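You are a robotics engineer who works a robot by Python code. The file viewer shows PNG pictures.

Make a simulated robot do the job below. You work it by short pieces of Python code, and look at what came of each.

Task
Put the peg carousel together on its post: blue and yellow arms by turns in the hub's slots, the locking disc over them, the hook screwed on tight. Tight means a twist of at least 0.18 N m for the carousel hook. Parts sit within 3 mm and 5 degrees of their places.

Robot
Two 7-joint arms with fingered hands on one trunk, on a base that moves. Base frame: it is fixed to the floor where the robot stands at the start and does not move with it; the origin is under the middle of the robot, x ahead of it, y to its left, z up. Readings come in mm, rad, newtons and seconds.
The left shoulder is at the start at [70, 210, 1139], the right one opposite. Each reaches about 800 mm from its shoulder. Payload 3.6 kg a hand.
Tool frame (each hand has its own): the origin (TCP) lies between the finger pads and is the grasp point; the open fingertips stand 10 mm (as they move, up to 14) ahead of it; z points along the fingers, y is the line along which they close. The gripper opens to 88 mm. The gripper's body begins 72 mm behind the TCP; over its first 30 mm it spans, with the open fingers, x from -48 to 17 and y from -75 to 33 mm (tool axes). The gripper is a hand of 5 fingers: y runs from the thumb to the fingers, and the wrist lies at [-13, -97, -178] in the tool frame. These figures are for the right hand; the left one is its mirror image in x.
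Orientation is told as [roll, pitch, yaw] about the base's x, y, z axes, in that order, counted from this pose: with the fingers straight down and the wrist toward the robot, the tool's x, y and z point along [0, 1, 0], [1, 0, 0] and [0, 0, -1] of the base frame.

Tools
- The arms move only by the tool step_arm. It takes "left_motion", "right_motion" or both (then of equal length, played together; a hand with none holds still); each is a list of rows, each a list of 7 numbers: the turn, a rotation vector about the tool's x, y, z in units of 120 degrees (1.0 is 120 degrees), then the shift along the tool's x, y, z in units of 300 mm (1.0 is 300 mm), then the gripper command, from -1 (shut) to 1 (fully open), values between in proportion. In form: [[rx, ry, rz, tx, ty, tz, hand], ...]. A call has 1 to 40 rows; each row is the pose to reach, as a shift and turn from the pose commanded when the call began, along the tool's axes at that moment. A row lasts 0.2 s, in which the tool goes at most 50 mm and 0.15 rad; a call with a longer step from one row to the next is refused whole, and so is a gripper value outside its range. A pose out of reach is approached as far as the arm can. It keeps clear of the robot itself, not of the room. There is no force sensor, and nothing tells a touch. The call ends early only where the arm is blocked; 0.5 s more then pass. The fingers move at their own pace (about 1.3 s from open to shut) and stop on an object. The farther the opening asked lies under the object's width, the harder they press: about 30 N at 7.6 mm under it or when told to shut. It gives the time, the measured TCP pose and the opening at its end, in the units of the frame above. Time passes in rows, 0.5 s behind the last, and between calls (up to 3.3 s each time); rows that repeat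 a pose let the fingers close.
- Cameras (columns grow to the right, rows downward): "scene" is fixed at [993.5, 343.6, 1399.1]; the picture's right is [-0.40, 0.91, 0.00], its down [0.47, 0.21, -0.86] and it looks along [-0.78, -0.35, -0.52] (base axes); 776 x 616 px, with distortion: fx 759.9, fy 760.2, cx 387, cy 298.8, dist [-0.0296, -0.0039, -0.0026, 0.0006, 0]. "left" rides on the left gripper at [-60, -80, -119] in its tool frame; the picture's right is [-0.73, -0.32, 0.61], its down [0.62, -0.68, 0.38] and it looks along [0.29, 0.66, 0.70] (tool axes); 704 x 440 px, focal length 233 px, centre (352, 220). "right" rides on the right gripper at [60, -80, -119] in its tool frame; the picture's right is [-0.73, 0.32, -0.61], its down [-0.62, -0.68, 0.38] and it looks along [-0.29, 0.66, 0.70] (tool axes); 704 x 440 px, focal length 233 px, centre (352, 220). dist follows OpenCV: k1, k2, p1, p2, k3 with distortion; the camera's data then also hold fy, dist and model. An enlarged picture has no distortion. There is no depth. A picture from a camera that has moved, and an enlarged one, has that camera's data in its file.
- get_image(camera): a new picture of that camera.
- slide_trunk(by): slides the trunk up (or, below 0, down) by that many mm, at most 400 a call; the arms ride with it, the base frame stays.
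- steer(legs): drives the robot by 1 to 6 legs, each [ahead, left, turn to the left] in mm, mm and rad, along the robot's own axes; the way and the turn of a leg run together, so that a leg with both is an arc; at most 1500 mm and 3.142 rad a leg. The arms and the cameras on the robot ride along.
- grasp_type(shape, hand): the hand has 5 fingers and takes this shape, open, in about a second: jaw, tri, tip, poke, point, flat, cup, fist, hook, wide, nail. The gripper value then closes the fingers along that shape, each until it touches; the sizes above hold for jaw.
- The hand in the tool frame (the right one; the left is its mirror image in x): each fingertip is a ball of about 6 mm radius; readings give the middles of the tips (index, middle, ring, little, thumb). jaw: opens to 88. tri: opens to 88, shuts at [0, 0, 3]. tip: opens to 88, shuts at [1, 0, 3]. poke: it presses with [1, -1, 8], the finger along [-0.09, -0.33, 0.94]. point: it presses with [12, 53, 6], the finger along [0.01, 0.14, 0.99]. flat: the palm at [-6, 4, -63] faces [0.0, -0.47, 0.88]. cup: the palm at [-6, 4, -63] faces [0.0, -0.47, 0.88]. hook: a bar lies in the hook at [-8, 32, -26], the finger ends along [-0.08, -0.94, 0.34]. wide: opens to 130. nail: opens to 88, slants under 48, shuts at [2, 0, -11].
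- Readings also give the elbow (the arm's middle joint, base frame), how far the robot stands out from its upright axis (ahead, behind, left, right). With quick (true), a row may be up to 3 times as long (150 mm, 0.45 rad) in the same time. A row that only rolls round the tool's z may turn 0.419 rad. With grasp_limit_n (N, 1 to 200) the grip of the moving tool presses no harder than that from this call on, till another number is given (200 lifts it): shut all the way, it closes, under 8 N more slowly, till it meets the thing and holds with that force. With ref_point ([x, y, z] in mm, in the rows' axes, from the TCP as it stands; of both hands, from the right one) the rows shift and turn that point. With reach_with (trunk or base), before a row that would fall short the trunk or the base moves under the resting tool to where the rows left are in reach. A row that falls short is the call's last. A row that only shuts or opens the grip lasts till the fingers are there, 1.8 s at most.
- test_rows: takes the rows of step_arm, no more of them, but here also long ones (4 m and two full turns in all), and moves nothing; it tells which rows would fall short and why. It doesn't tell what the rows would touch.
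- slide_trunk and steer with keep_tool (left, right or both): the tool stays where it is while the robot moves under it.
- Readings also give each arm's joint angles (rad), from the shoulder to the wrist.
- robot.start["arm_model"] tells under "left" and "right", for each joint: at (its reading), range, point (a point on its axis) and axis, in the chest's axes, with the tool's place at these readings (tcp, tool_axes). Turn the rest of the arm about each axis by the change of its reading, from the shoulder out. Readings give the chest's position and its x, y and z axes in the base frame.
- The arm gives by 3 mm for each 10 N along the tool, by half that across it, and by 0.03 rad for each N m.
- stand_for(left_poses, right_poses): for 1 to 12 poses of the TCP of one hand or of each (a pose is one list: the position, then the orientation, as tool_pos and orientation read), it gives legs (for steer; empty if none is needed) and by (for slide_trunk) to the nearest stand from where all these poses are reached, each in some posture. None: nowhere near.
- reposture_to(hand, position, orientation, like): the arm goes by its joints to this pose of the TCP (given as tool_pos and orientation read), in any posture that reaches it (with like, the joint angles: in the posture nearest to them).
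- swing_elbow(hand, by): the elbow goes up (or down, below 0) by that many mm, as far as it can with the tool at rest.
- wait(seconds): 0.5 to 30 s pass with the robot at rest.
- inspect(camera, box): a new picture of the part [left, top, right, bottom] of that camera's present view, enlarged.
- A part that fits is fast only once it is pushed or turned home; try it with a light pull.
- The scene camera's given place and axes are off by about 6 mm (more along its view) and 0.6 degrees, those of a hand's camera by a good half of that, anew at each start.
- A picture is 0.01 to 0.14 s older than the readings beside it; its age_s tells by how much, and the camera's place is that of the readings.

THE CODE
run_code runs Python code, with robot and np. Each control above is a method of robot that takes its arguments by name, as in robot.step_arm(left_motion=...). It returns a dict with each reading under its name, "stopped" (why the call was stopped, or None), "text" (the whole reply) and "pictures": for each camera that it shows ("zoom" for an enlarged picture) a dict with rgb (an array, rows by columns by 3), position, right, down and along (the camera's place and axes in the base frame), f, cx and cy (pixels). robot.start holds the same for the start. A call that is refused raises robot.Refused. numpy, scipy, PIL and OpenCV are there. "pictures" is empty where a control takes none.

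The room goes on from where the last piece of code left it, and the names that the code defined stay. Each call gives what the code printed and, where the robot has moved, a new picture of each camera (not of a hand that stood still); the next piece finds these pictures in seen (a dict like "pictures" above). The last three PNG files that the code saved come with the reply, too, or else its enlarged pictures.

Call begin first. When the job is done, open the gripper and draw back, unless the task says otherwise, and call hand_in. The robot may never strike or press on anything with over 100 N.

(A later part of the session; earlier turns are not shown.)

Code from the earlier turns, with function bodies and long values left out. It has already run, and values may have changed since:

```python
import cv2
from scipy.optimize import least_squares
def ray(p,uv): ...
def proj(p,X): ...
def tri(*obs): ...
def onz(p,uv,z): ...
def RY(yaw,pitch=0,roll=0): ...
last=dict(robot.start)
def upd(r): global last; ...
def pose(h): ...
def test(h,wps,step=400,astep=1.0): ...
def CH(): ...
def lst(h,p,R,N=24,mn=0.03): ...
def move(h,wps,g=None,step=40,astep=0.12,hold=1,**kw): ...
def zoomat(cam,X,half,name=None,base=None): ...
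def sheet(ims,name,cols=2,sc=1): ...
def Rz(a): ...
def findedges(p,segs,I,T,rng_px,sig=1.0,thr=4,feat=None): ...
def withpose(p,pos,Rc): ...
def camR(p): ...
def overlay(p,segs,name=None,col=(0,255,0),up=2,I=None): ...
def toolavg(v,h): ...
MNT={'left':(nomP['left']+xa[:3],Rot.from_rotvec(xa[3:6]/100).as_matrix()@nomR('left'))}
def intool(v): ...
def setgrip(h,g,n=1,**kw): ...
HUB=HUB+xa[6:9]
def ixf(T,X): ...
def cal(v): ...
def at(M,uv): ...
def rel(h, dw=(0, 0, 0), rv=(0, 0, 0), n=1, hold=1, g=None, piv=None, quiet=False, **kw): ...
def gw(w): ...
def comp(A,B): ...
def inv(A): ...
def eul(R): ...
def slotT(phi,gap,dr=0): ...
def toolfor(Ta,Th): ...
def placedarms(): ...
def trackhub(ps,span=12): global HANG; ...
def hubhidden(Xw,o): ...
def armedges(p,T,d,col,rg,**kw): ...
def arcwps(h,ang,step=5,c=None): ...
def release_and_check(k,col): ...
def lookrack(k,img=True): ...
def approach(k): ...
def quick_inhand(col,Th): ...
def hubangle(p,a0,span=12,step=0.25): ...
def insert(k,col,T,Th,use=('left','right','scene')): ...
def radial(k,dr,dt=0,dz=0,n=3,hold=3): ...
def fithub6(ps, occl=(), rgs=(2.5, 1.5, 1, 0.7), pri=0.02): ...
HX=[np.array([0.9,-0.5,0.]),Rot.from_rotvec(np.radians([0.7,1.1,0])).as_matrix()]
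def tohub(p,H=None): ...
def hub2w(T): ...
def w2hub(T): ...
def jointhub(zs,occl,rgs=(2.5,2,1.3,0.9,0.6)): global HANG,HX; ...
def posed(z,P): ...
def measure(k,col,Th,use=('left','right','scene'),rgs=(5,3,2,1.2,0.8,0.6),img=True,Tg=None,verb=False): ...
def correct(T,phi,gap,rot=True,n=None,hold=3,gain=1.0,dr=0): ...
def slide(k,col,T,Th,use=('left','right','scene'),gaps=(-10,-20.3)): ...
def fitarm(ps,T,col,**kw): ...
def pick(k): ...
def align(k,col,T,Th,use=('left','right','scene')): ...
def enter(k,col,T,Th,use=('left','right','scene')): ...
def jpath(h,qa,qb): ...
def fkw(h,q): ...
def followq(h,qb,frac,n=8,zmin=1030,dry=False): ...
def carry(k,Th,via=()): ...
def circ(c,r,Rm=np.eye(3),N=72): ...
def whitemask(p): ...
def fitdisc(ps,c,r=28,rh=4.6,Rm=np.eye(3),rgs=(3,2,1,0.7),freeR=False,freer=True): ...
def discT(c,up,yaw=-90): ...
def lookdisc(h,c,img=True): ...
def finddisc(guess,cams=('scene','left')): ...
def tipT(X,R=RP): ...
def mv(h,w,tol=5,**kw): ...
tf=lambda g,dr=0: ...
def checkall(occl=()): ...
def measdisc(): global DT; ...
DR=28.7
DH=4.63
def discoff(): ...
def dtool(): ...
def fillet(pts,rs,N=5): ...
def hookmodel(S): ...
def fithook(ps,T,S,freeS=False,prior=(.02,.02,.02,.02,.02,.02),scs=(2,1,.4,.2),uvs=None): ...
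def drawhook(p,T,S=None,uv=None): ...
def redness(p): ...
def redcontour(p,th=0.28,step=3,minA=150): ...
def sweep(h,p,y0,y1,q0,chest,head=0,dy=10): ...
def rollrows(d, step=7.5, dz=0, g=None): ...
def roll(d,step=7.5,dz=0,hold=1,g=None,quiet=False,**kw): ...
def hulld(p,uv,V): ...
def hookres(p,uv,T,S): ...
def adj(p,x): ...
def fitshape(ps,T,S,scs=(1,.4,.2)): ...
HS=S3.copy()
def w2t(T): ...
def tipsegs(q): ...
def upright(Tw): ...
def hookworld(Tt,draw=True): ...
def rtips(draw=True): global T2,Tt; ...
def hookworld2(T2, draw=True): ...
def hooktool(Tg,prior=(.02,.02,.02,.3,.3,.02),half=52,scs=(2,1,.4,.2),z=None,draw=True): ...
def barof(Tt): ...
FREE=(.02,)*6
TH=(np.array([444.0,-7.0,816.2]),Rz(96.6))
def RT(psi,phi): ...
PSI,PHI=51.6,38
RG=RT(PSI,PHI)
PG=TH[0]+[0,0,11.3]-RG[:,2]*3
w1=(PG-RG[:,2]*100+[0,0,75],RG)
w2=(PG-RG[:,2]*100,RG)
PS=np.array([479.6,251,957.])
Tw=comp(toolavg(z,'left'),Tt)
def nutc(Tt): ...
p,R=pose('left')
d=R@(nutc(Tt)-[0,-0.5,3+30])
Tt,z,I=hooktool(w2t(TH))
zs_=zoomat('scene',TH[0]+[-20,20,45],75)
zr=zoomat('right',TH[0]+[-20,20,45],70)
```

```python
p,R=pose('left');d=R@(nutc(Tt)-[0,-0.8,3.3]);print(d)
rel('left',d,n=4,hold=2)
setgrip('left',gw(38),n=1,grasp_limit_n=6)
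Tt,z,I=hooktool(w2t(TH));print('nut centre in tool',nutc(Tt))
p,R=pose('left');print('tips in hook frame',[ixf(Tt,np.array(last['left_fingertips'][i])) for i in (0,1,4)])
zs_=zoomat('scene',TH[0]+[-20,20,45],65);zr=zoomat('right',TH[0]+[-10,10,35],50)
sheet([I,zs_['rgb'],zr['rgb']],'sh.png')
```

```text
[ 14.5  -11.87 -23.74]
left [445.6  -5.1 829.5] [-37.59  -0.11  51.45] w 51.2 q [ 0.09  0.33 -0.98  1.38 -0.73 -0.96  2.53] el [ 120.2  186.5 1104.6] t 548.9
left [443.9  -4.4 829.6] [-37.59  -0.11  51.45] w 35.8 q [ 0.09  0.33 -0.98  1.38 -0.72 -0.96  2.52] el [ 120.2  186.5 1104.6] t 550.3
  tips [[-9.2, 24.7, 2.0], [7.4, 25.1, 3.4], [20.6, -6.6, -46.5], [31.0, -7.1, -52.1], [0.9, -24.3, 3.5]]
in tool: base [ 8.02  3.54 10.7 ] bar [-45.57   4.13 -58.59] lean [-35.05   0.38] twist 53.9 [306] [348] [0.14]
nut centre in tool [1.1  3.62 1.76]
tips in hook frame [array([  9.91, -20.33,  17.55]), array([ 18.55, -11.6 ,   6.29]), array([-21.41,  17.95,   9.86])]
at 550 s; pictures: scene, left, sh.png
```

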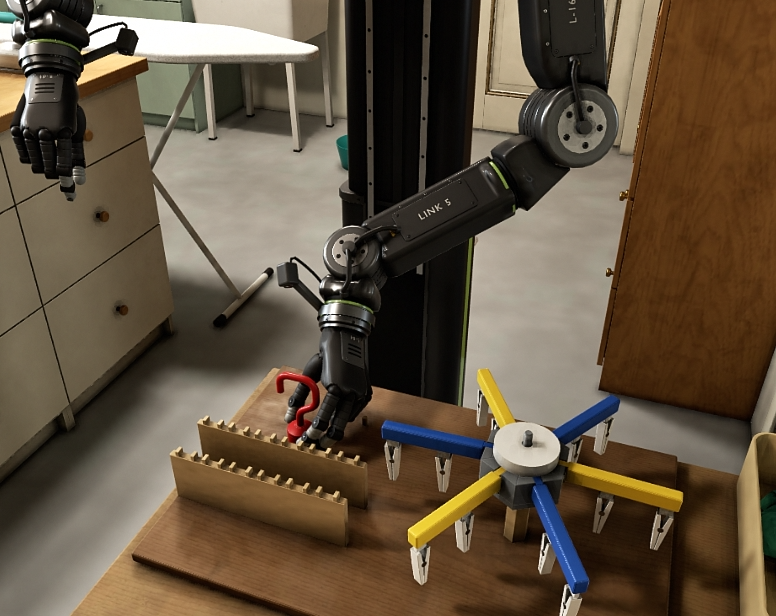

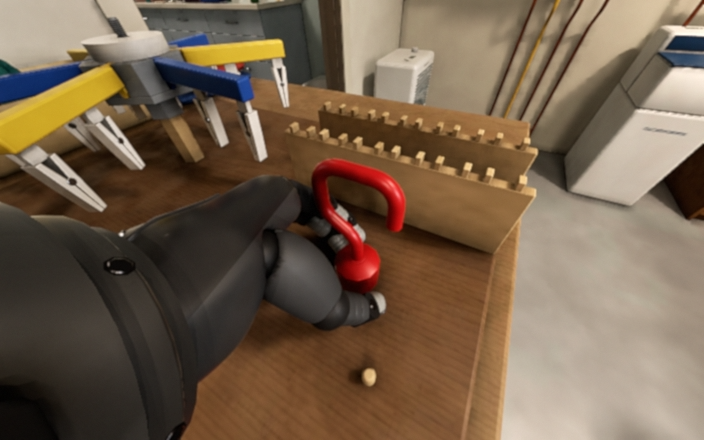

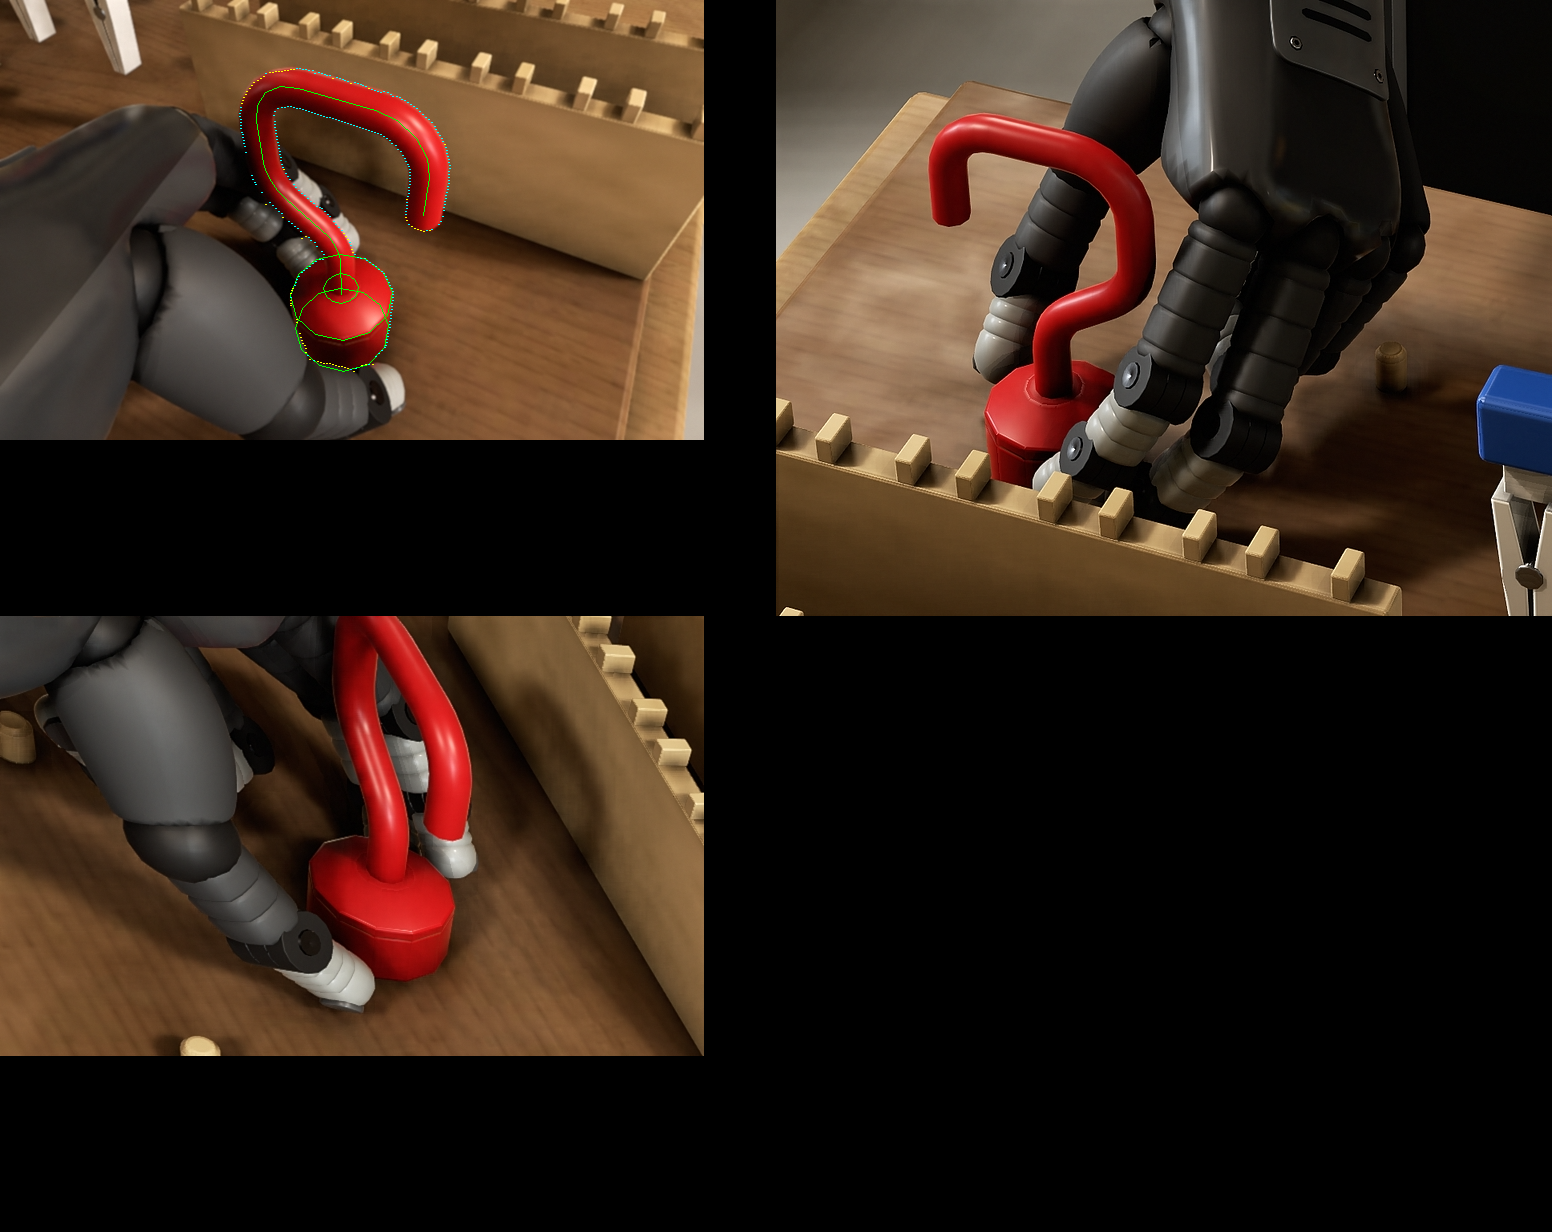

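```python
p,R=pose('left');d=R@(nutc(Tt)-[0,0.3,3.2]);d[2]=-0.7;print(d)
rel('left',d,n=1,hold=1)
setgrip('left',-1,n=1,grasp_limit_n=6)
Tt,z,I=hooktool(Tt,FREE);print('nut centre',nutc(Tt))
setgrip('left',-1,n=2,grasp_limit_n=10)
Tt,z,I=hooktool(Tt,FREE);print('nut centre',nutc(Tt))
print('tips in hook frame',[ixf(Tt,np.array(last['left_fingertips'][i])) for i in (0,1,4)]);Tw=comp(pose('left'),Tt);print(Tw[0],eul(Tw[1]))
zr=zoomat('right',TH[0]+[-10,10,35],50)
sheet([I,zr['rgb']],'sh.png')
```

```text
[ 0.7   3.69 -0.7 ]
left [444.7  -1.2 828.8] [-37.59  -0.11  51.45] w 36.7 q [ 0.09  0.34 -0.97  1.38 -0.72 -0.95  2.53] el [ 119.1  188.8 1104.3] t 551.1
left [445.   -1.1 828.5] [-37.59  -0.11  51.45] w 23.8 q [ 0.09  0.34 -0.97  1.38 -0.72 -0.95  2.53] el [ 120.3  187.4 1103.2] t 552.3
  tips [[-7.8, 19.3, 3.7], [7.4, 18.5, 3.2], [21.2, -5.8, -48.7], [29.7, -7.6, -52.4], [0.0, -18.1, 2.0]]
in tool: base [ 5.7   0.89 11.39] bar [-46.86   1.7  -58.68] lean [-34.38   0.53] twist 54.2 [313] [365] [0.14]
nut centre [-1.08  0.99  2.35]
left [445.   -1.  828.6] [-37.59  -0.11  51.45] w 24.6 q [ 0.09  0.34 -0.97  1.38 -0.72 -0.95  2.53] el [ 120.3  187.4 1103.2] t 553.1
  tips [[-7.7, 18.0, 2.9], [6.7, 16.9, 3.5], [21.1, -5.3, -53.7], [29.9, -7.0, -57.6], [-0.2, -19.2, 1.9]]
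in tool: base [ 5.74  0.86 11.28] bar [-46.75   0.4  -58.84] lean [-34.33  -0.3 ] twist 53.9 [306] [358] [0.13]
nut centre [-1.03  0.8   2.23]
tips in hook frame [array([  8.84, -15.85,  14.67]), array([15.52, -6.84,  5.57]), array([-14.18,  14.13,  11.18])]
[447.37  -1.76 816.16] [-0.85  0.21 93.88]
at 553 s; pictures: scene, left, sh.png
```

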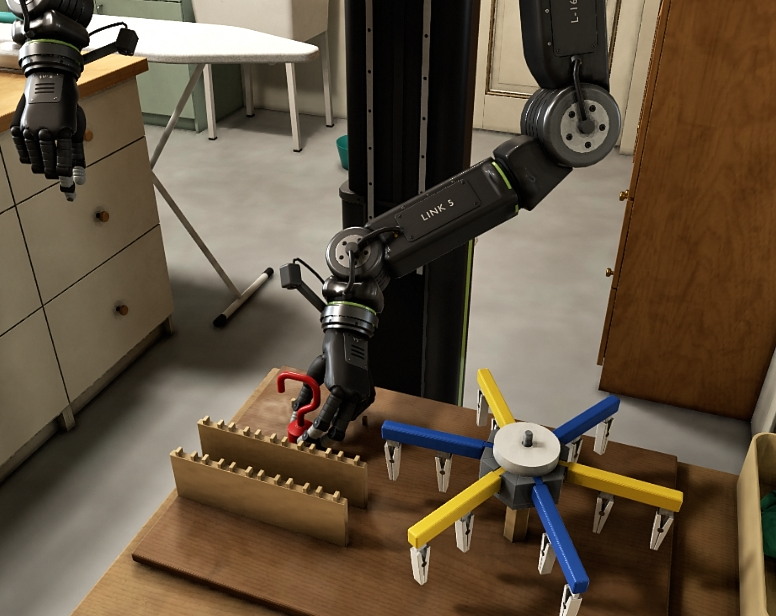

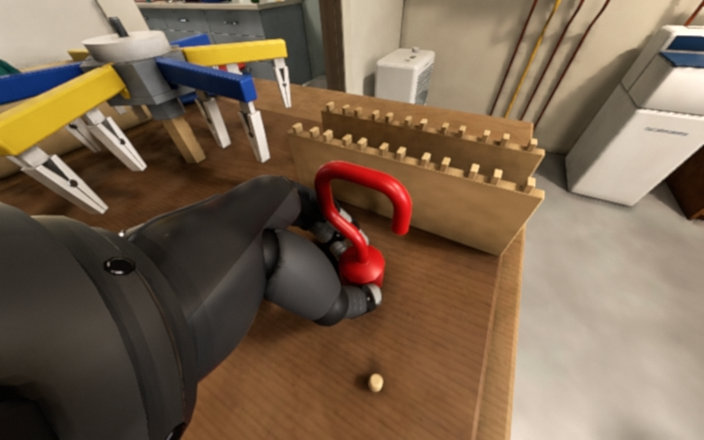

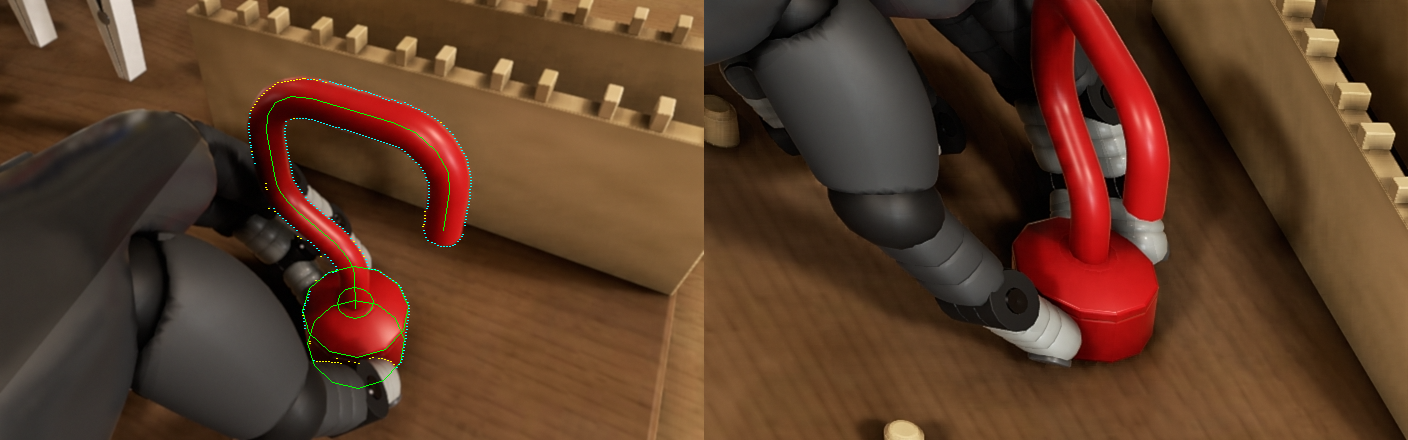

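```python
rel('left',(0,0,4),n=2,hold=1);Tt,z,I=hooktool(Tt,FREE)
for i in range(4):
    upd(robot.wait(seconds=2));Tt,z,I=hooktool(Tt,FREE);print('   ',last['left_gripper_width'],nutc(Tt))
Tw=comp(pose('left'),Tt);print(Tw[0],eul(Tw[1]))
```

```text
left [444.7   0.4 833. ] [-37.59  -0.11  51.45] w 24.5 q [ 0.08  0.34 -0.97  1.4  -0.71 -0.96  2.51] el [ 114.6  190.7 1103.3] t 554.0
in tool: base [ 5.32  0.85 11.28] bar [-45.06   0.31 -60.37] lean [-32.96  -0.35] twist 54.0 [306] [352] [0.13]
in tool: base [ 5.34  0.88 11.3 ] bar [-45.04   0.37 -60.35] lean [-32.96  -0.33] twist 53.9 [311] [356] [0.12]
    24.5 [-1.16  0.81  2.06]
in tool: base [ 5.31  0.85 11.3 ] bar [-45.03   0.36 -60.38] lean [-32.93  -0.32] twist 53.9 [304] [352] [0.12]
    24.5 [-1.18  0.79  2.06]
in tool: base [ 5.31  0.88 11.29] bar [-45.02   0.33 -60.4 ] lean [-32.92  -0.36] twist 53.9 [306] [356] [0.12]
    24.5 [-1.18  0.8   2.05]
in tool: base [ 5.37  0.92 11.45] bar [-44.98   0.5  -60.24] lean [-32.93  -0.27] twist 53.8 [309] [358] [0.12]
    24.5 [-1.13  0.87  2.2 ]
[447.43  -0.56 820.66] [-2.12  1.39 93.39]
at 562 s; pictures: scene, left, 1519_zoom.png, 1522_zoom.png, 1525_zoom.png
```

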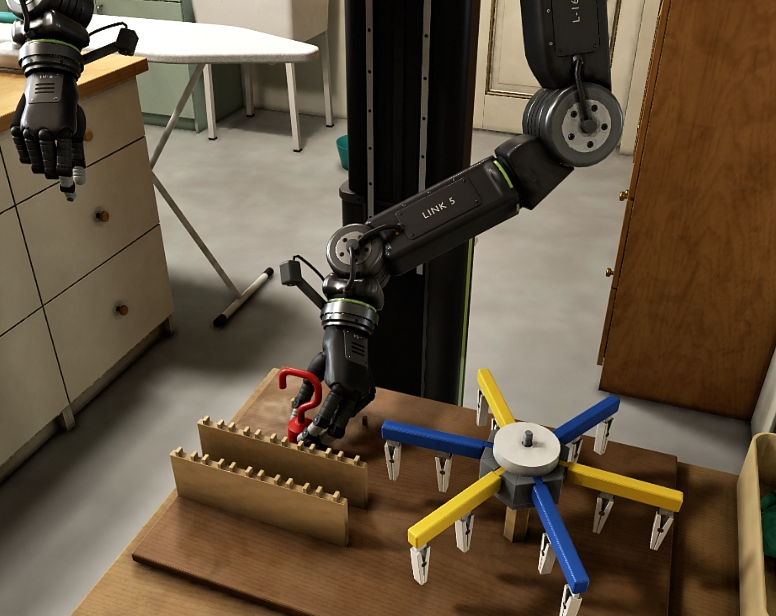

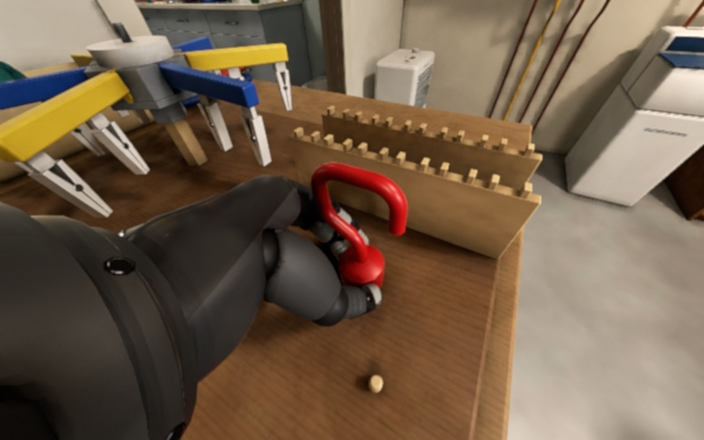

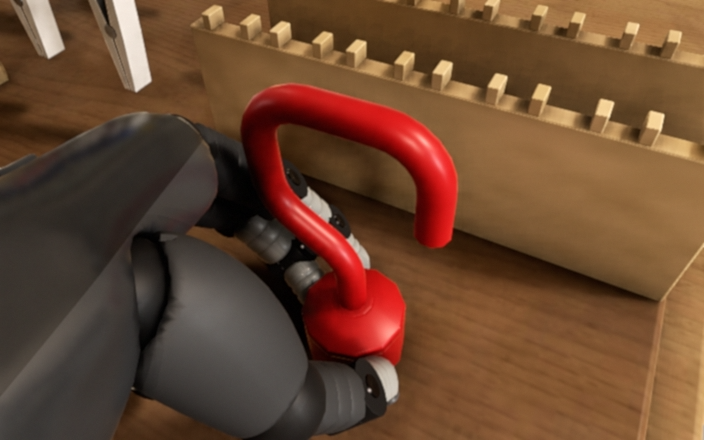

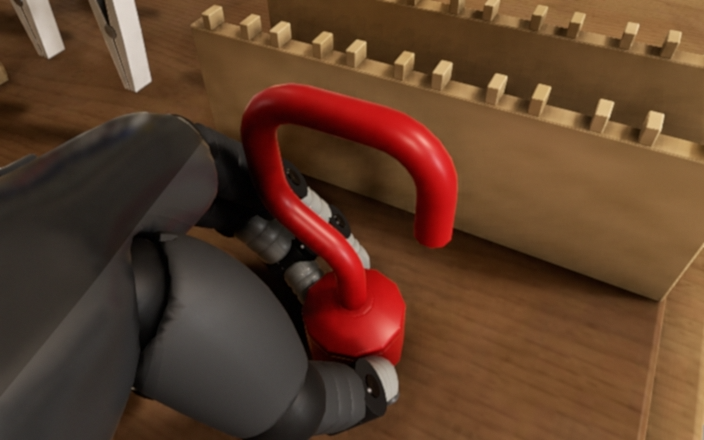

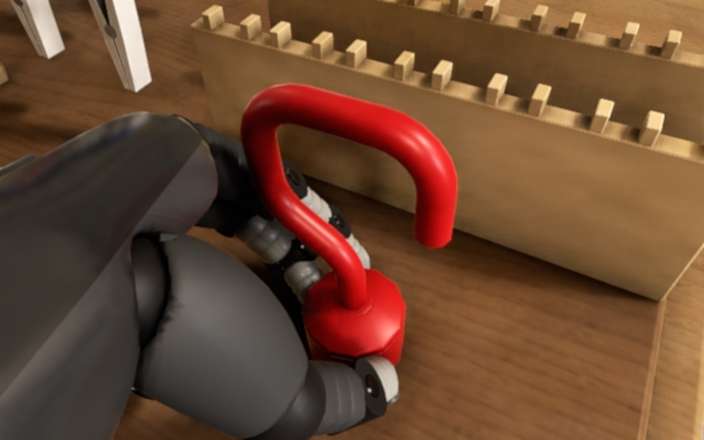

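```python
def toolfor(base,yaw,Tt): return comp((np.array(base,float),Rz(yaw)),inv(Tt))
Y0=93.4-51.6+100   # hook yaw at the start of the stroke (hand at about 100 deg)
wps=[toolfor((447,0,985),93.4,Tt),toolfor((460,130,990),115,Tt),toolfor((479.6,251,990),Y0,Tt)]
t=test('left',wps,step=30,astep=.1)['text'];print(t[:200]);assert t.startswith('every')
mv('left',wps[0],step=20,astep=.06);Tt,z,I=hooktool(Tt,FREE)
move('left',wps[1:],step=20,astep=.07,hold=2);Tt,z,I=hooktool(Tt,FREE)
Tw=comp(pose('left'),Tt);print(Tw[0],eul(Tw[1]),CH())
# search an observer pose for the right camera
tgt=np.array([479.6,251,940.]);out=[]
cr,cd,ca=MNT['right'][1].T
corn=np.array([[x,y,z] for x in (-48,20) for y in (-57,55) for z in (-109,8)],float)
for bear in (-110,-120,-130,-140):
  for rad in (240,270,300):
    for roll_ in (60,75,90):
      for dy in (-55,-65,-45):
        C=tgt+[rad*np.cos(np.radians(bear)),rad*np.sin(np.radians(bear)),8];Ro=RY(bear+180+dy,roll=roll_);po=C-Ro@MNT['right'][0]
        v=Ro.T@(tgt-C);uv=233*np.array([v@cr,v@cd])/(v@ca);K=po+corn@Ro.T
        if -290<uv[0]<-110 and abs(uv[1])<150 and K[:,2].min()>835 and K[:,0].max()<490 and np.linalg.norm(K[:,:2]-tgt[:2],axis=1).min()>160: out.append((bear,rad,roll_,dy,po,uv,K[:,2].min()))
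for o in out: print(o)
```

```text
every row is in reach
left fingertips at the last pose, as now bent (base frame): [[481.0, 269.0, 1004.0], [469.0, 267.0, 995.0], [429.0, 237.0, 1034.0], [420.0, 233.0, 1032.0], [480.0, 231.0, 1000.0]
left [443.1  -0.4 997.1] [-35.12   0.4   51.45] w 20.8 q [-0.04  0.36 -0.72  2.05 -0.49 -1.33  1.94] el [  87.9  201.4 1105.1] t 564.3
  off by [1.65 1.09 0.36] 
in tool: base [ 4.42  1.28 13.07] bar [-41.38  -1.88 -61.53] lean [-29.96  -2.07] twist 51.1 [280] [400] [0.15]
left [ 476.9  250.4 1001.9] [-35.52   0.11 100.15] w 22.4 q [-0.04  0.08  0.01  1.88 -0.67 -1.41  1.93] el [  90.2  135.7 1090.8] t 568.1
in tool: base [ 3.22  0.61 12.44] bar [-38.42  -1.99 -64.58] lean [-27.24  -1.7 ] twist 48.6 [283] [455] [0.2]
[481.33 251.79 989.9 ] [ -6.13   3.97 145.58] [  10.  -100.7 1398.9]
at 568 s; pictures: scene, left, 1530_zoom.png, 1533_zoom.png
```

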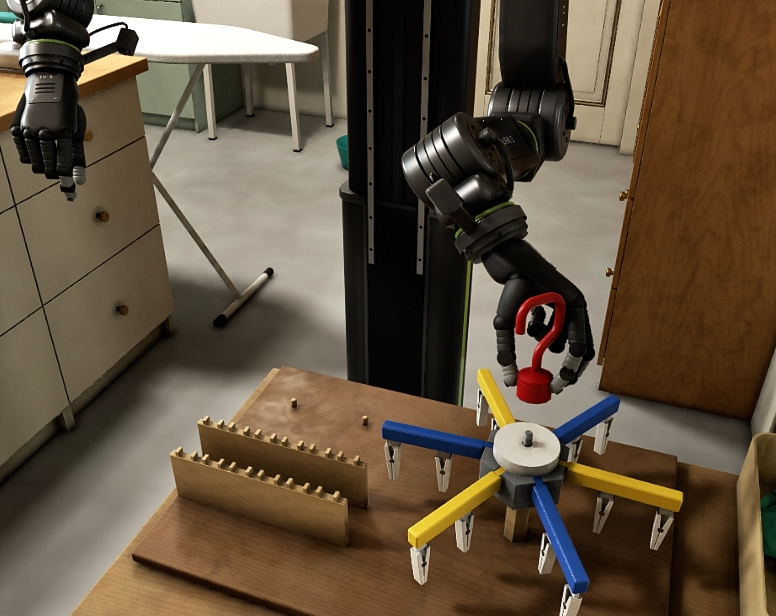

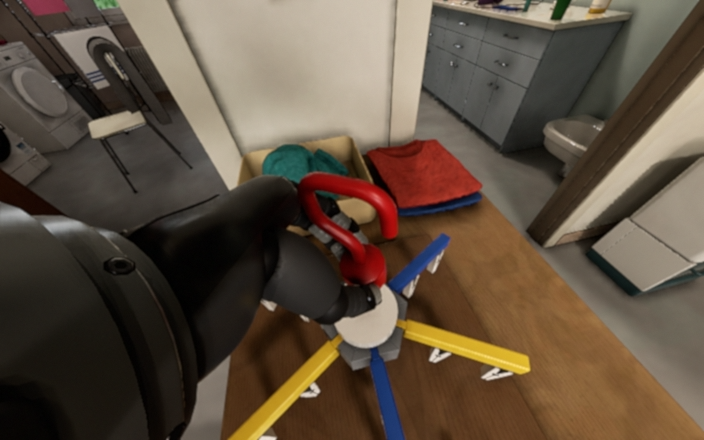

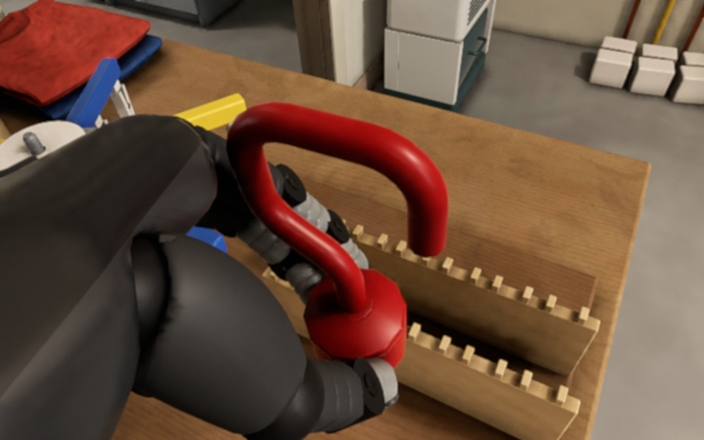

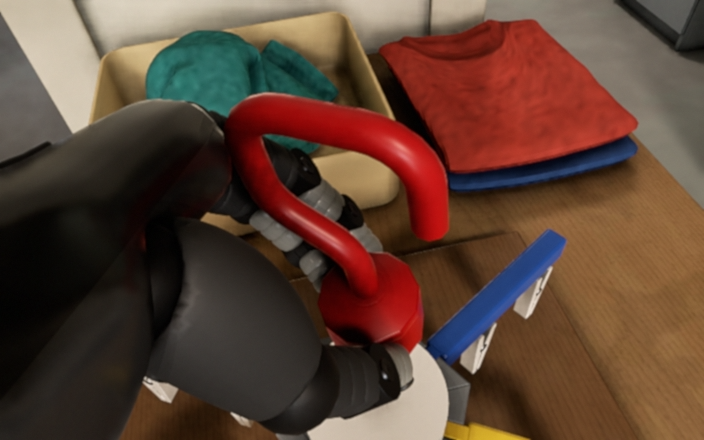

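```python
def hookhub(Tt,draw=True,hubfit=True):
    p,R=pose('left');Tw=comp((p,R),Tt)
    zl=zoomat('left',Tw[0]+Tw[1]@[0,0,40],56);zs_=zoomat('scene',Tw[0]+[0,0,22],68)
    Tt,_,I=hooktool(Tt,FREE,z=zl,draw=False)
    Tw=comp(toolavg(zl,'left'),Tt);q=cal(zs_)
    Ts,_,info=fithook([q],Tw,HS,prior=(.15,.15,.15,.5,.5,.2),scs=(2,1,.4,.2))
    T2,_,i2=fithook([q,cal(zl)],Tw,HS,scs=(1.5,.8,.5))
    c,r,rh,Rm,n,med=fitdisc([q],HUB+HX[0]+[0,0,12.2],DR,DH,rgs=(2,1.3,.9,.7),freeR=False,freer=False)
    dc=onz(q,proj(q,c)[0],HUB[2]+12.3)
    print('  base-disc: left',Tw[0]-dc,'two',T2[0]-dc,'scene',Ts[0]-dc,'| rpy',eul(Tw[1]),eul(T2[1]),'disc',dc,n,'w',last['left_gripper_width'])
    if draw: sheet([drawhook(intool(zl),Tt),overlay(q,circ(dc,DR),up=1,I=drawhook(q,Ts))],'sh.png')
    return Tt,T2,dc
w=toolfor((479.6,251,957.5),145.6-15,Tt)
t=test('left',[w],step=15,astep=.08)['text'];print(t[:200],eul(w[1]));assert t.startswith('every')
mv('left',w,step=15,astep=.08,hold=1)
Tt,T2,dc=hookhub(Tt)
```

```text
every row is in reach
left fingertips at the last pose, as now bent (base frame): [[486.0, 268.0, 971.0], [474.0, 269.0, 964.0], [432.0, 253.0, 1009.0], [421.0, 253.0, 1008.0], [477.0, 232.0, 969.0]] [-178.07   28.38  175.99]
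left [476.6 252.4 971.9] [-28.25   1.89  84.97] w 22.3 q [-0.08  0.2   0.03  1.85 -0.41 -1.3   1.71] el [  78.6  170.5 1095.6] t 569.4
  off by [-0.09 -1.37 -1.91] 
in tool: base [ 2.91  1.2  12.64] bar [-37.67  -2.1  -64.92] lean [-26.54  -2.16] twist 47.8 [296] [368] [0.17]
  base-disc: left [ 0.31  2.05 25.85] two [ 1.02  0.47 25.71] scene [ 0.41  0.35 24.84] | rpy [ -0.63   0.24 131.24] [ -0.56   0.5  131.48] disc [479.83 251.26 933.21] [70, 5] w 22.3
at 569 s; pictures: scene, left, sh.png
```

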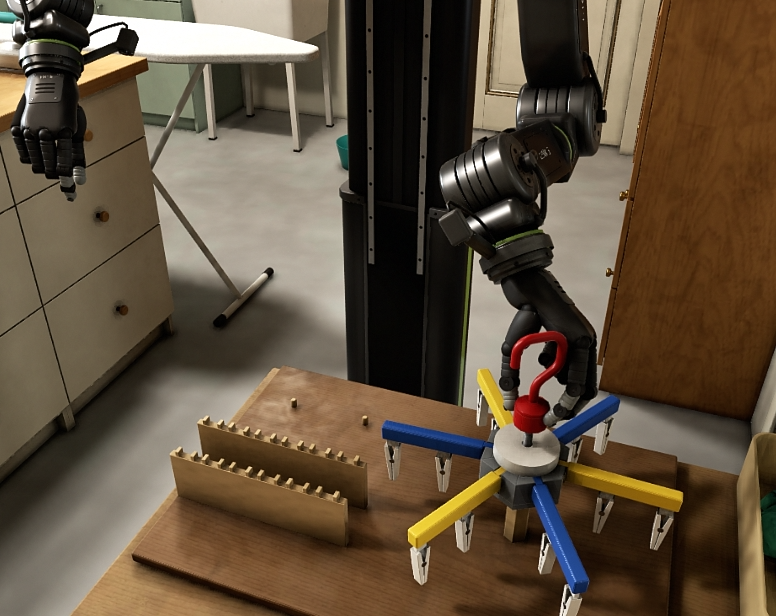

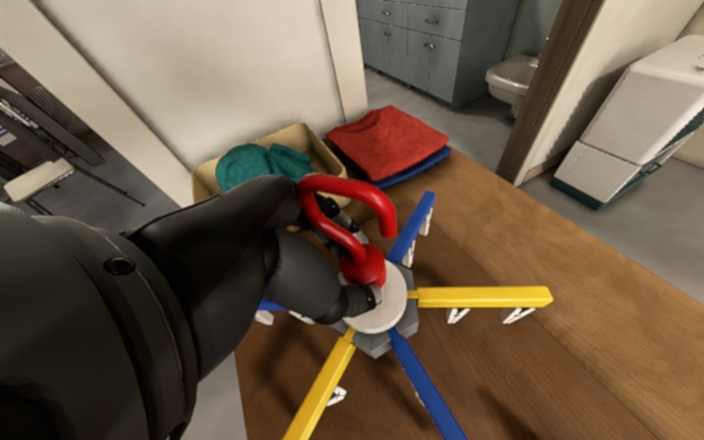

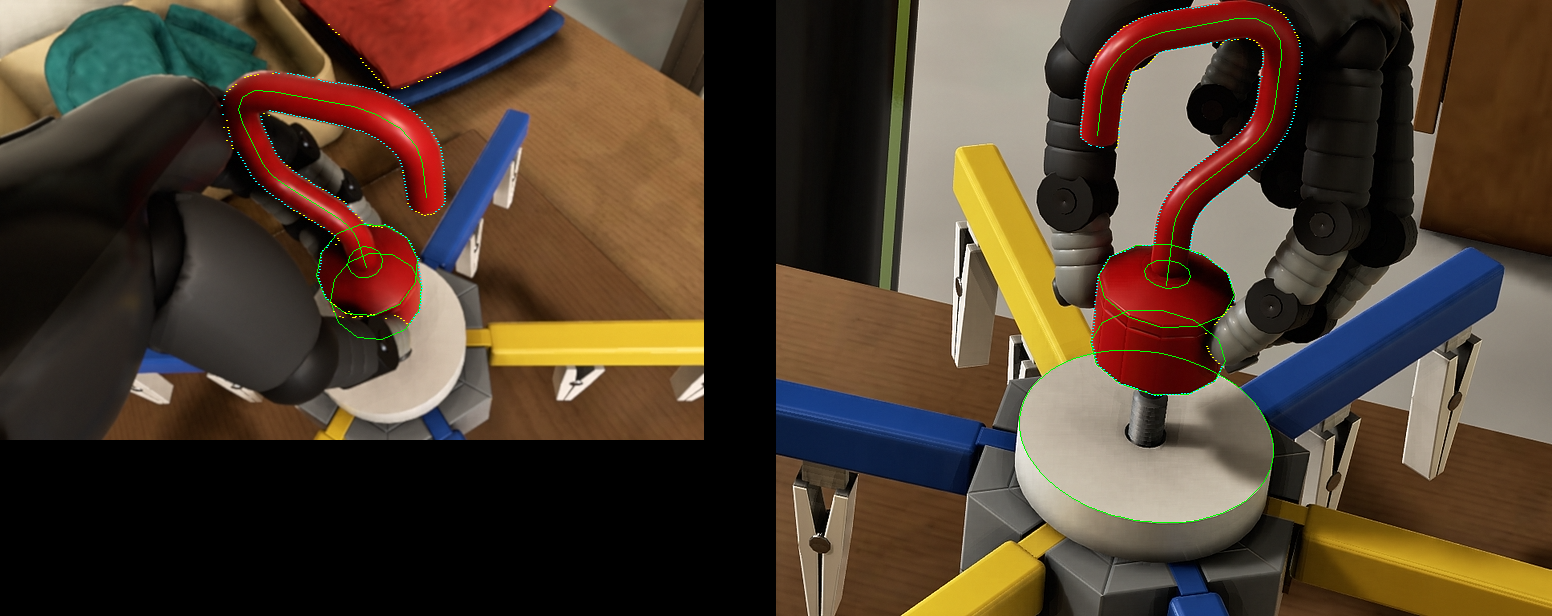

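```python
def hookhub(Tt,draw=True):
    p,R=pose('left');Tw=comp((p,R),Tt)
    zl=zoomat('left',Tw[0]+Tw[1]@[0,0,34],60);zs_=zoomat('scene',Tw[0]+[0,0,26],70)
    Tt,_,I=hooktool(Tt,FREE,z=zl,draw=False)
    Tw=comp(toolavg(zl,'left'),Tt);q=cal(zs_);ql=cal(zl)
    Ts,_,info=fithook([q],Tw,HS,prior=(.15,.15,.15,.5,.5,.2),scs=(2,1,.4,.2))
    c,r,rh,Rm,n,med=fitdisc([q],HUB+HX[0]+[0,0,12.2],DR,DH,rgs=(2,1.3,.9,.7),freeR=False,freer=False)
    dc=onz(q,proj(q,c)[0],HUB[2]+12.3)
    cl,r,rh,Rm,nl,medl=fitdisc([ql],dc,DR,DH,rgs=(3,2,1.3,.9,.7),freeR=False,freer=False)
    o,d=ray(ql,proj(ql,cl)[0]);sh=(dc-o)-d*((dc-o)@d);ql2=withpose(ql,ql['position']+sh,camR(ql))
    X,e=tri((q,proj(q,Ts[0]+Ts[1]@[0,0,10])[0]),(ql2,proj(ql,Tw[0]+Tw[1]@[0,0,10])[0]));X=X-Tw[1]@[0,0,10]
    print('  base-disc',X-dc,e,'| left only',Tw[0]-cl,'scene only',Ts[0]-dc,'| rpy',eul(Tw[1]),eul(Ts[1]),'disc',dc,n[0],nl[0],'w',last['left_gripper_width'])
    if draw: sheet([overlay(ql,circ(cl,DR),up=1,I=drawhook(ql,Tw)),overlay(q,circ(dc,DR),up=1,I=drawhook(q,Ts))],'sh.png')
    return Tt,(X,Tw[1]),dc
Tt,T2,dc=hookhub(Tt,False)
o=T2[0]-dc
rel('left',(-o[0],-o[1]+0.1,14.5-o[2]),n=3,hold=1)
Tt,T2,dc=hookhub(Tt)
```

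```text
in tool: base [ 2.99  1.11 12.67] bar [-37.67  -2.07 -64.85] lean [-26.6   -2.08] twist 47.8 [288] [358] [0.16]
  base-disc [ 3.51  0.4  27.05] [0.5, 0.5] | left only [4.85 7.47 8.36] scene only [ 0.7   0.4  25.07] | rpy [ -0.53   0.26 131.2 ] [ -0.82   0.4  131.12] disc [479.83 251.27 933.21] 70 45 w 22.3
left [474.1 250.8 958.2] [-28.25   1.89  84.97] w 22.5 q [-0.1   0.19  0.03  1.82 -0.42 -1.26  1.73] el [  76.4  166.2 1097.6] t 570.5
in tool: base [ 3.24  1.16 12.97] bar [-37.43  -1.83 -64.55] lean [-26.61  -1.96] twist 47.6 [275] [352] [0.16]
  base-disc [-0.27 -0.66 14.52] [0.5, 0.5] | left only [ 1.41  6.66 -3.01] scene only [-3.44 -0.78 12.1 ] | rpy [ -0.39   0.36 131.32] [ -0.93   0.44 130.6 ] disc [479.77 251.29 933.21] 68 48 w 22.5
at 571 s; pictures: scene, left, sh.png
```

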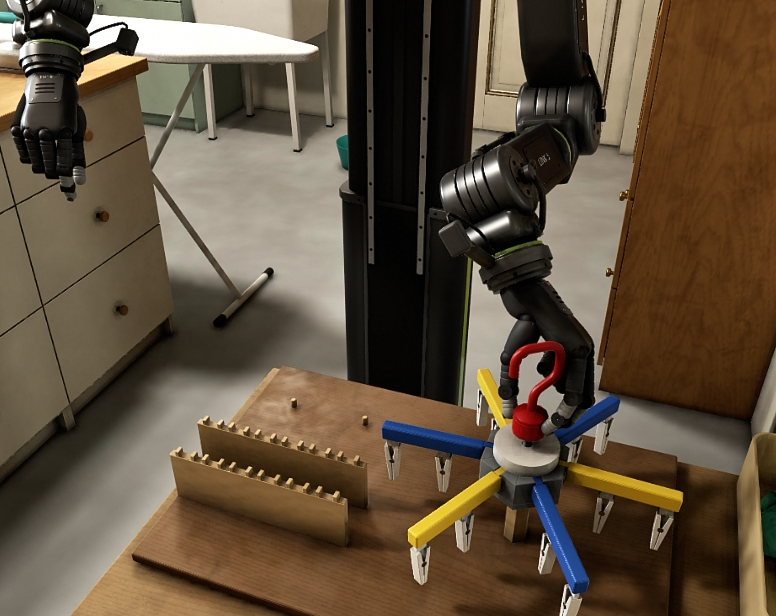

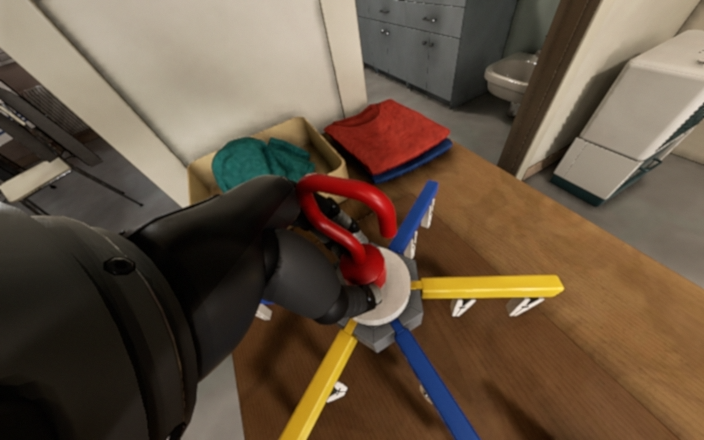

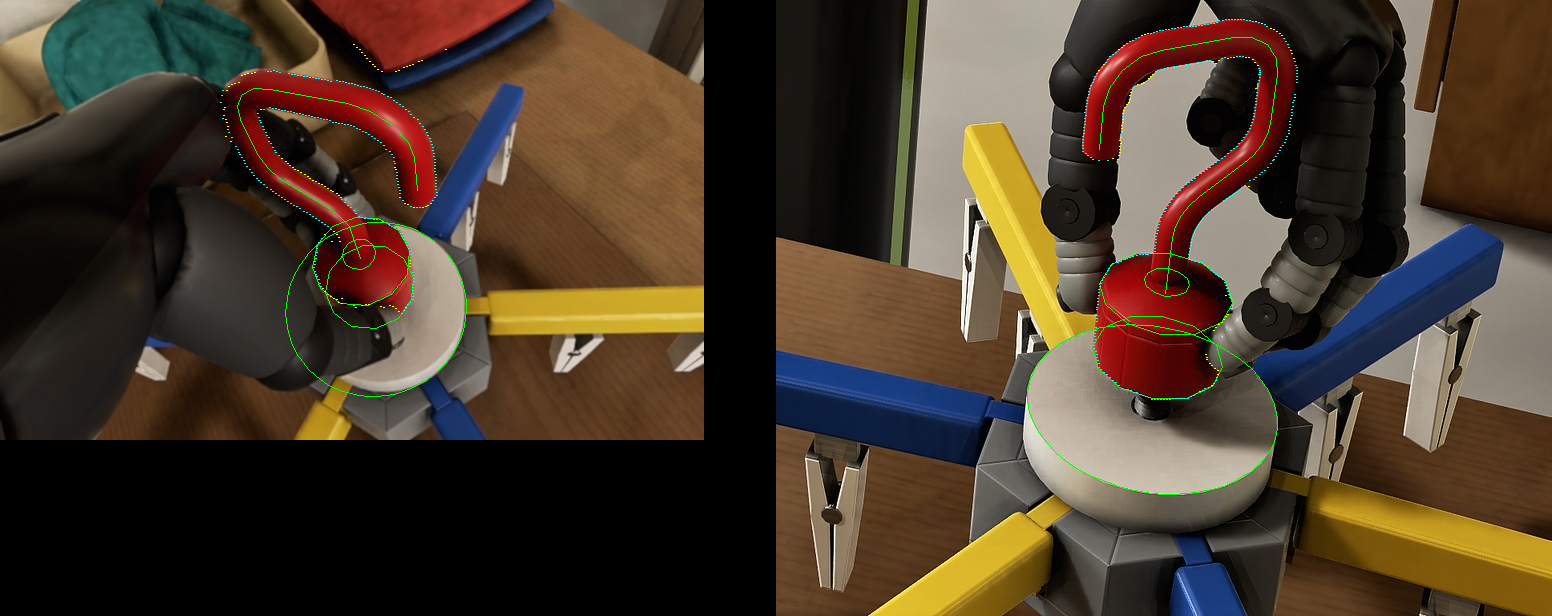

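```python
rel('left',(0,0,2.5),n=1,hold=0,quiet=True);rel('left',(3.0,0.7,0),n=1,hold=1)
def discsil(q,c0,rgs=(2.5,1.5,.9)):
    c=c0.copy();M=whitemask(q);Rd=redness(q)>.25;dark=cv2.GaussianBlur(q['rgb'],(0,0),1).max(2)<45
    a=(c0-q['position']);a/=np.linalg.norm(a);e1=np.cross(a,[0,0,1.]);e1/=np.linalg.norm(e1);e2=np.cross(a,e1)
    pxmm=q['f']/((c0-q['position'])@q['along'])
    for rg in rgs:
        top=circ(c,DR,N=180);mid=top.mean(1);near=((mid-c)@(q['position']-c)*1.0)
        hz=q['position']-c;hz[2]=0;near=((mid-c)@hz)>DR**2
        sg=top.copy();sg[near,:,2]-=12
        m,n,ok=findedges(q,sg,np.arange(180),np.full(180,.5),max(2,rg*pxmm))
        uc=proj(q,c-[0,0,6])[0];n=n*np.sign(((m-uc)*n).sum(1))[:,None]
        g=cv2.GaussianBlur(q['rgb'],(0,0),1).astype(float).mean(2)
        gi=at(g,m-3*n);go=at(g,m+3*n)
        ok&=(gi>go+15)&(gi>100)&~at(Rd,m+3*n)&~at(Rd,m-3*n)&~at(dark,m+3*n)
        X=sg.mean(1)[ok];m=m[ok];n=n[ok]
        r=least_squares(lambda x:np.r_[((proj(q,X+x[0]*e1+x[1]*e2)-m)*n).sum(1)/pxmm,x*.05],np.zeros(2),loss='cauchy',f_scale=max(.15,rg/5));c=c+r.x[0]*e1+r.x[1]*e2
    return c,int(ok.sum()),round(float(np.median(abs(r.fun))),2)
def hookhub(Tt,draw=True):
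    p,R=pose('left');Tw=comp((p,R),Tt)
    zl=zoomat('left',Tw[0]+Tw[1]@[0,0,34],60);zs_=zoomat('scene',Tw[0]+[0,0,26],70)
    Tt,_,I=hooktool(Tt,FREE,z=zl,draw=False)
    Tw=comp(toolavg(zl,'left'),Tt);q=cal(zs_);ql=cal(zl)
    Ts,_,info=fithook([q],Tw,HS,prior=(.15,.15,.15,.5,.5,.2),scs=(2,1,.4,.2))
    c,r,rh,Rm,n,med=fitdisc([q],HUB+HX[0]+[0,0,12.2],DR,DH,rgs=(2,1.3,.9,.7),freeR=False,freer=False)
    dc=onz(q,proj(q,c)[0],HUB[2]+12.3)
    cl,nl,medl=discsil(ql,dc);ql2=withpose(ql,ql['position']+dc-cl,camR(ql))
    X,e=tri((q,proj(q,Ts[0]+Ts[1]@[0,0,10])[0]),(ql2,proj(ql,Tw[0]+Tw[1]@[0,0,10])[0]));X=X-Tw[1]@[0,0,10]
    print('  base-disc',X-dc,e,'| left only',Tw[0]-cl,'scene only',Ts[0]-dc,'| rpy',eul(Tw[1]),eul(Ts[1]),'disc',dc,n[0],nl,medl,'w',last['left_gripper_width'])
    if draw: sheet([overlay(ql,np.r_[circ(cl,DR),circ(cl-[0,0,12],DR)],up=1,I=drawhook(ql,Tw)),overlay(q,circ(dc,DR),up=1,I=drawhook(q,Ts))],'sh.png')
    return Tt,(X,Tw[1]),dc
Tt,T2,dc=hookhub(Tt)
```

```text
left [476.2 252.  962.5] [-28.19   1.89  84.91] w 22.7 q [-0.09  0.19  0.03  1.82 -0.42 -1.27  1.72] el [  82.5  164.7 1096.8] t 571.6
in tool: base [ 3.31  1.29 12.68] bar [-36.55  -2.06 -65.24] lean [-26.07  -2.19] twist 49.0 [283] [349] [0.15]
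  base-disc [-0.36  0.49 15.6 ] [0.3, 0.3] | left only [-0.52  0.65 15.93] scene only [-1.1   0.08 14.66] | rpy [ -0.98   0.58 129.86] [ -1.41   0.77 129.31] disc [479.76 251.32 933.21] 66 98 0.1 w 22.7
at 572 s; pictures: scene, left, sh.png
```

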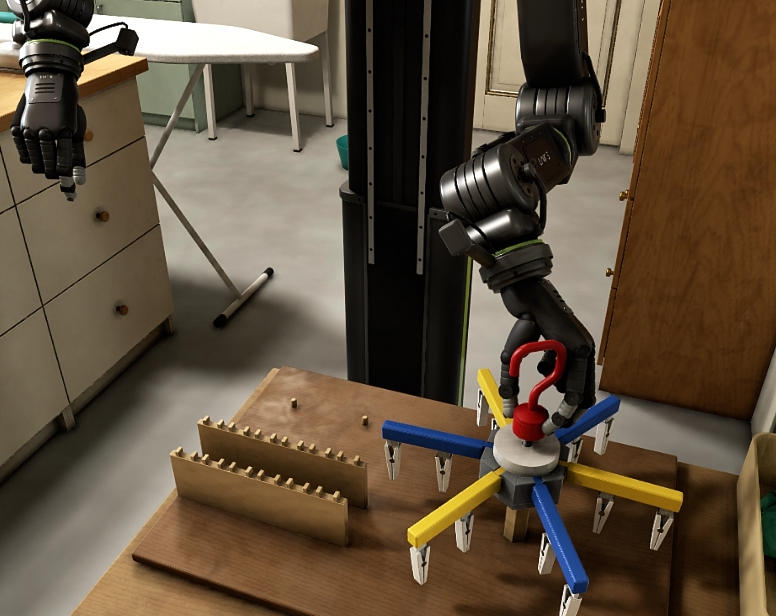

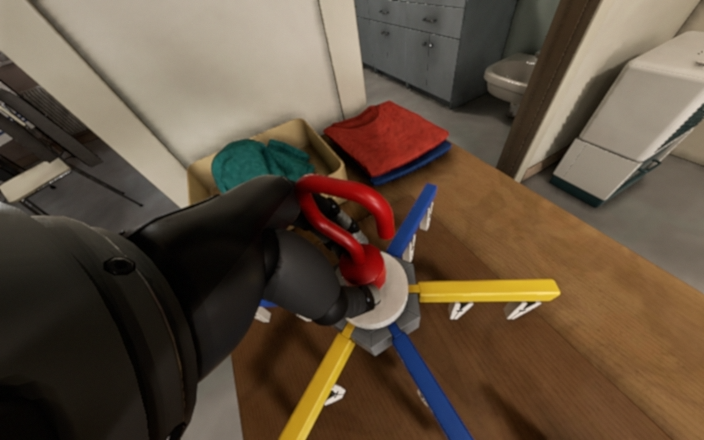

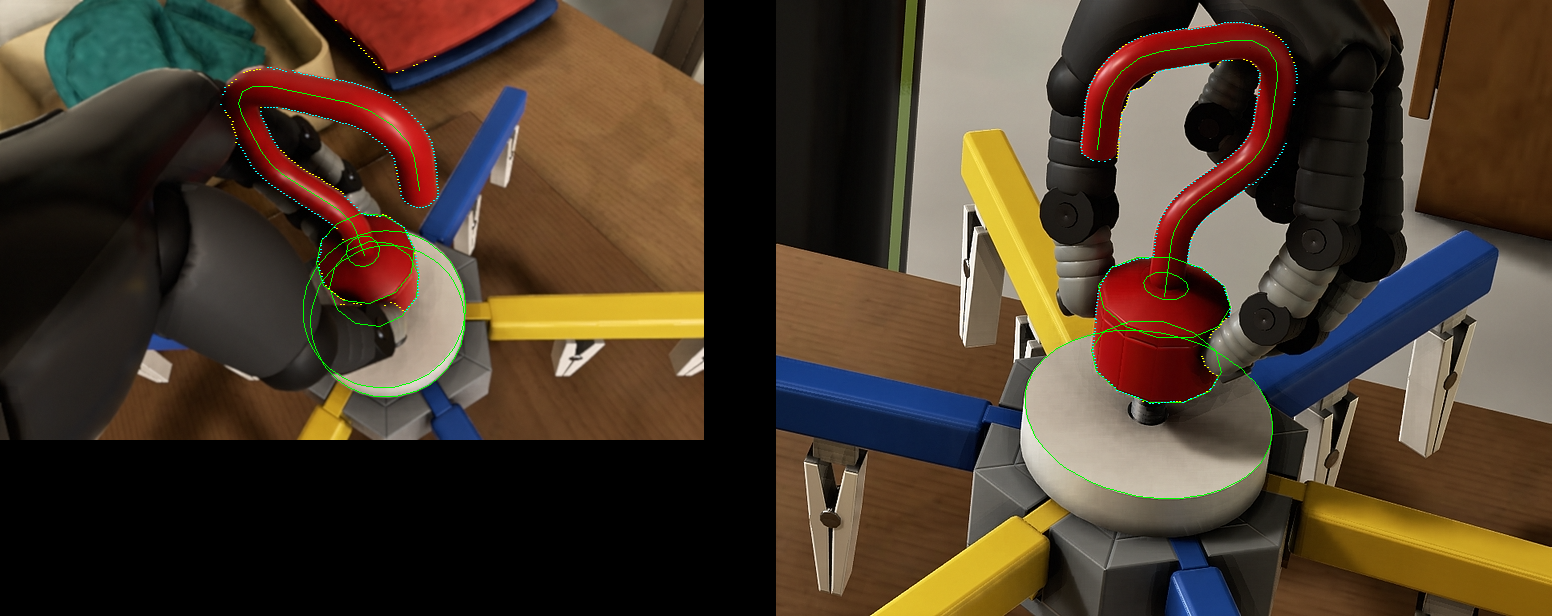

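```python
rel('left',(0.3,-0.4,0),rv=upright(T2)*0.8,piv=T2[0],n=1,hold=0,quiet=True)
rel('left',(0,0,-4.5),n=3,hold=1);Tt,T2,dc=hookhub(Tt,False)
rel('left',(0,0,-2),n=2,hold=1);Tt,T2,dc=hookhub(Tt)
```

```text
left [479.4 251.8 957.9] [-27.33   2.35  84.97] w 22.4 q [-0.07  0.19  0.03  1.8  -0.41 -1.28  1.71] el [  80.6  169.5 1098.3] t 573.2
in tool: base [ 3.51  1.64 12.74] bar [-39.48  -2.25 -63.48] lean [-28.12  -2.54] twist 47.9 [280] [368] [0.16]
  base-disc [ 0.18  0.53 11.52] [0.3, 0.3] | left only [ 0.1   0.99 11.11] scene only [-0.13  0.3  11.01] | rpy [  1.28  -1.65 131.54] [  0.84  -1.68 130.5 ] disc [479.82 251.43 933.21] 65 98 0.07 w 22.4
left [477.7 252.3 954.5] [-27.33   2.35  84.97] w 22.3 q [-0.08  0.18  0.03  1.8  -0.41 -1.27  1.71] el [  78.9  169.5 1097.5] t 573.9
in tool: base [ 3.56  1.56 12.74] bar [-39.37  -2.24 -63.51] lean [-28.08  -2.49] twist 47.9 [283] [368] [0.15]
  base-disc [0.11 0.35 9.16] [0.1, 0.1] | left only [0.14 0.95 8.18] scene only [-0.86  0.13  8.15] | rpy [  1.32  -1.61 131.6 ] [  0.67  -1.61 130.51] disc [479.94 251.55 933.21] 64 94 0.05 w 22.3
at 574 s; pictures: scene, left, sh.png
```

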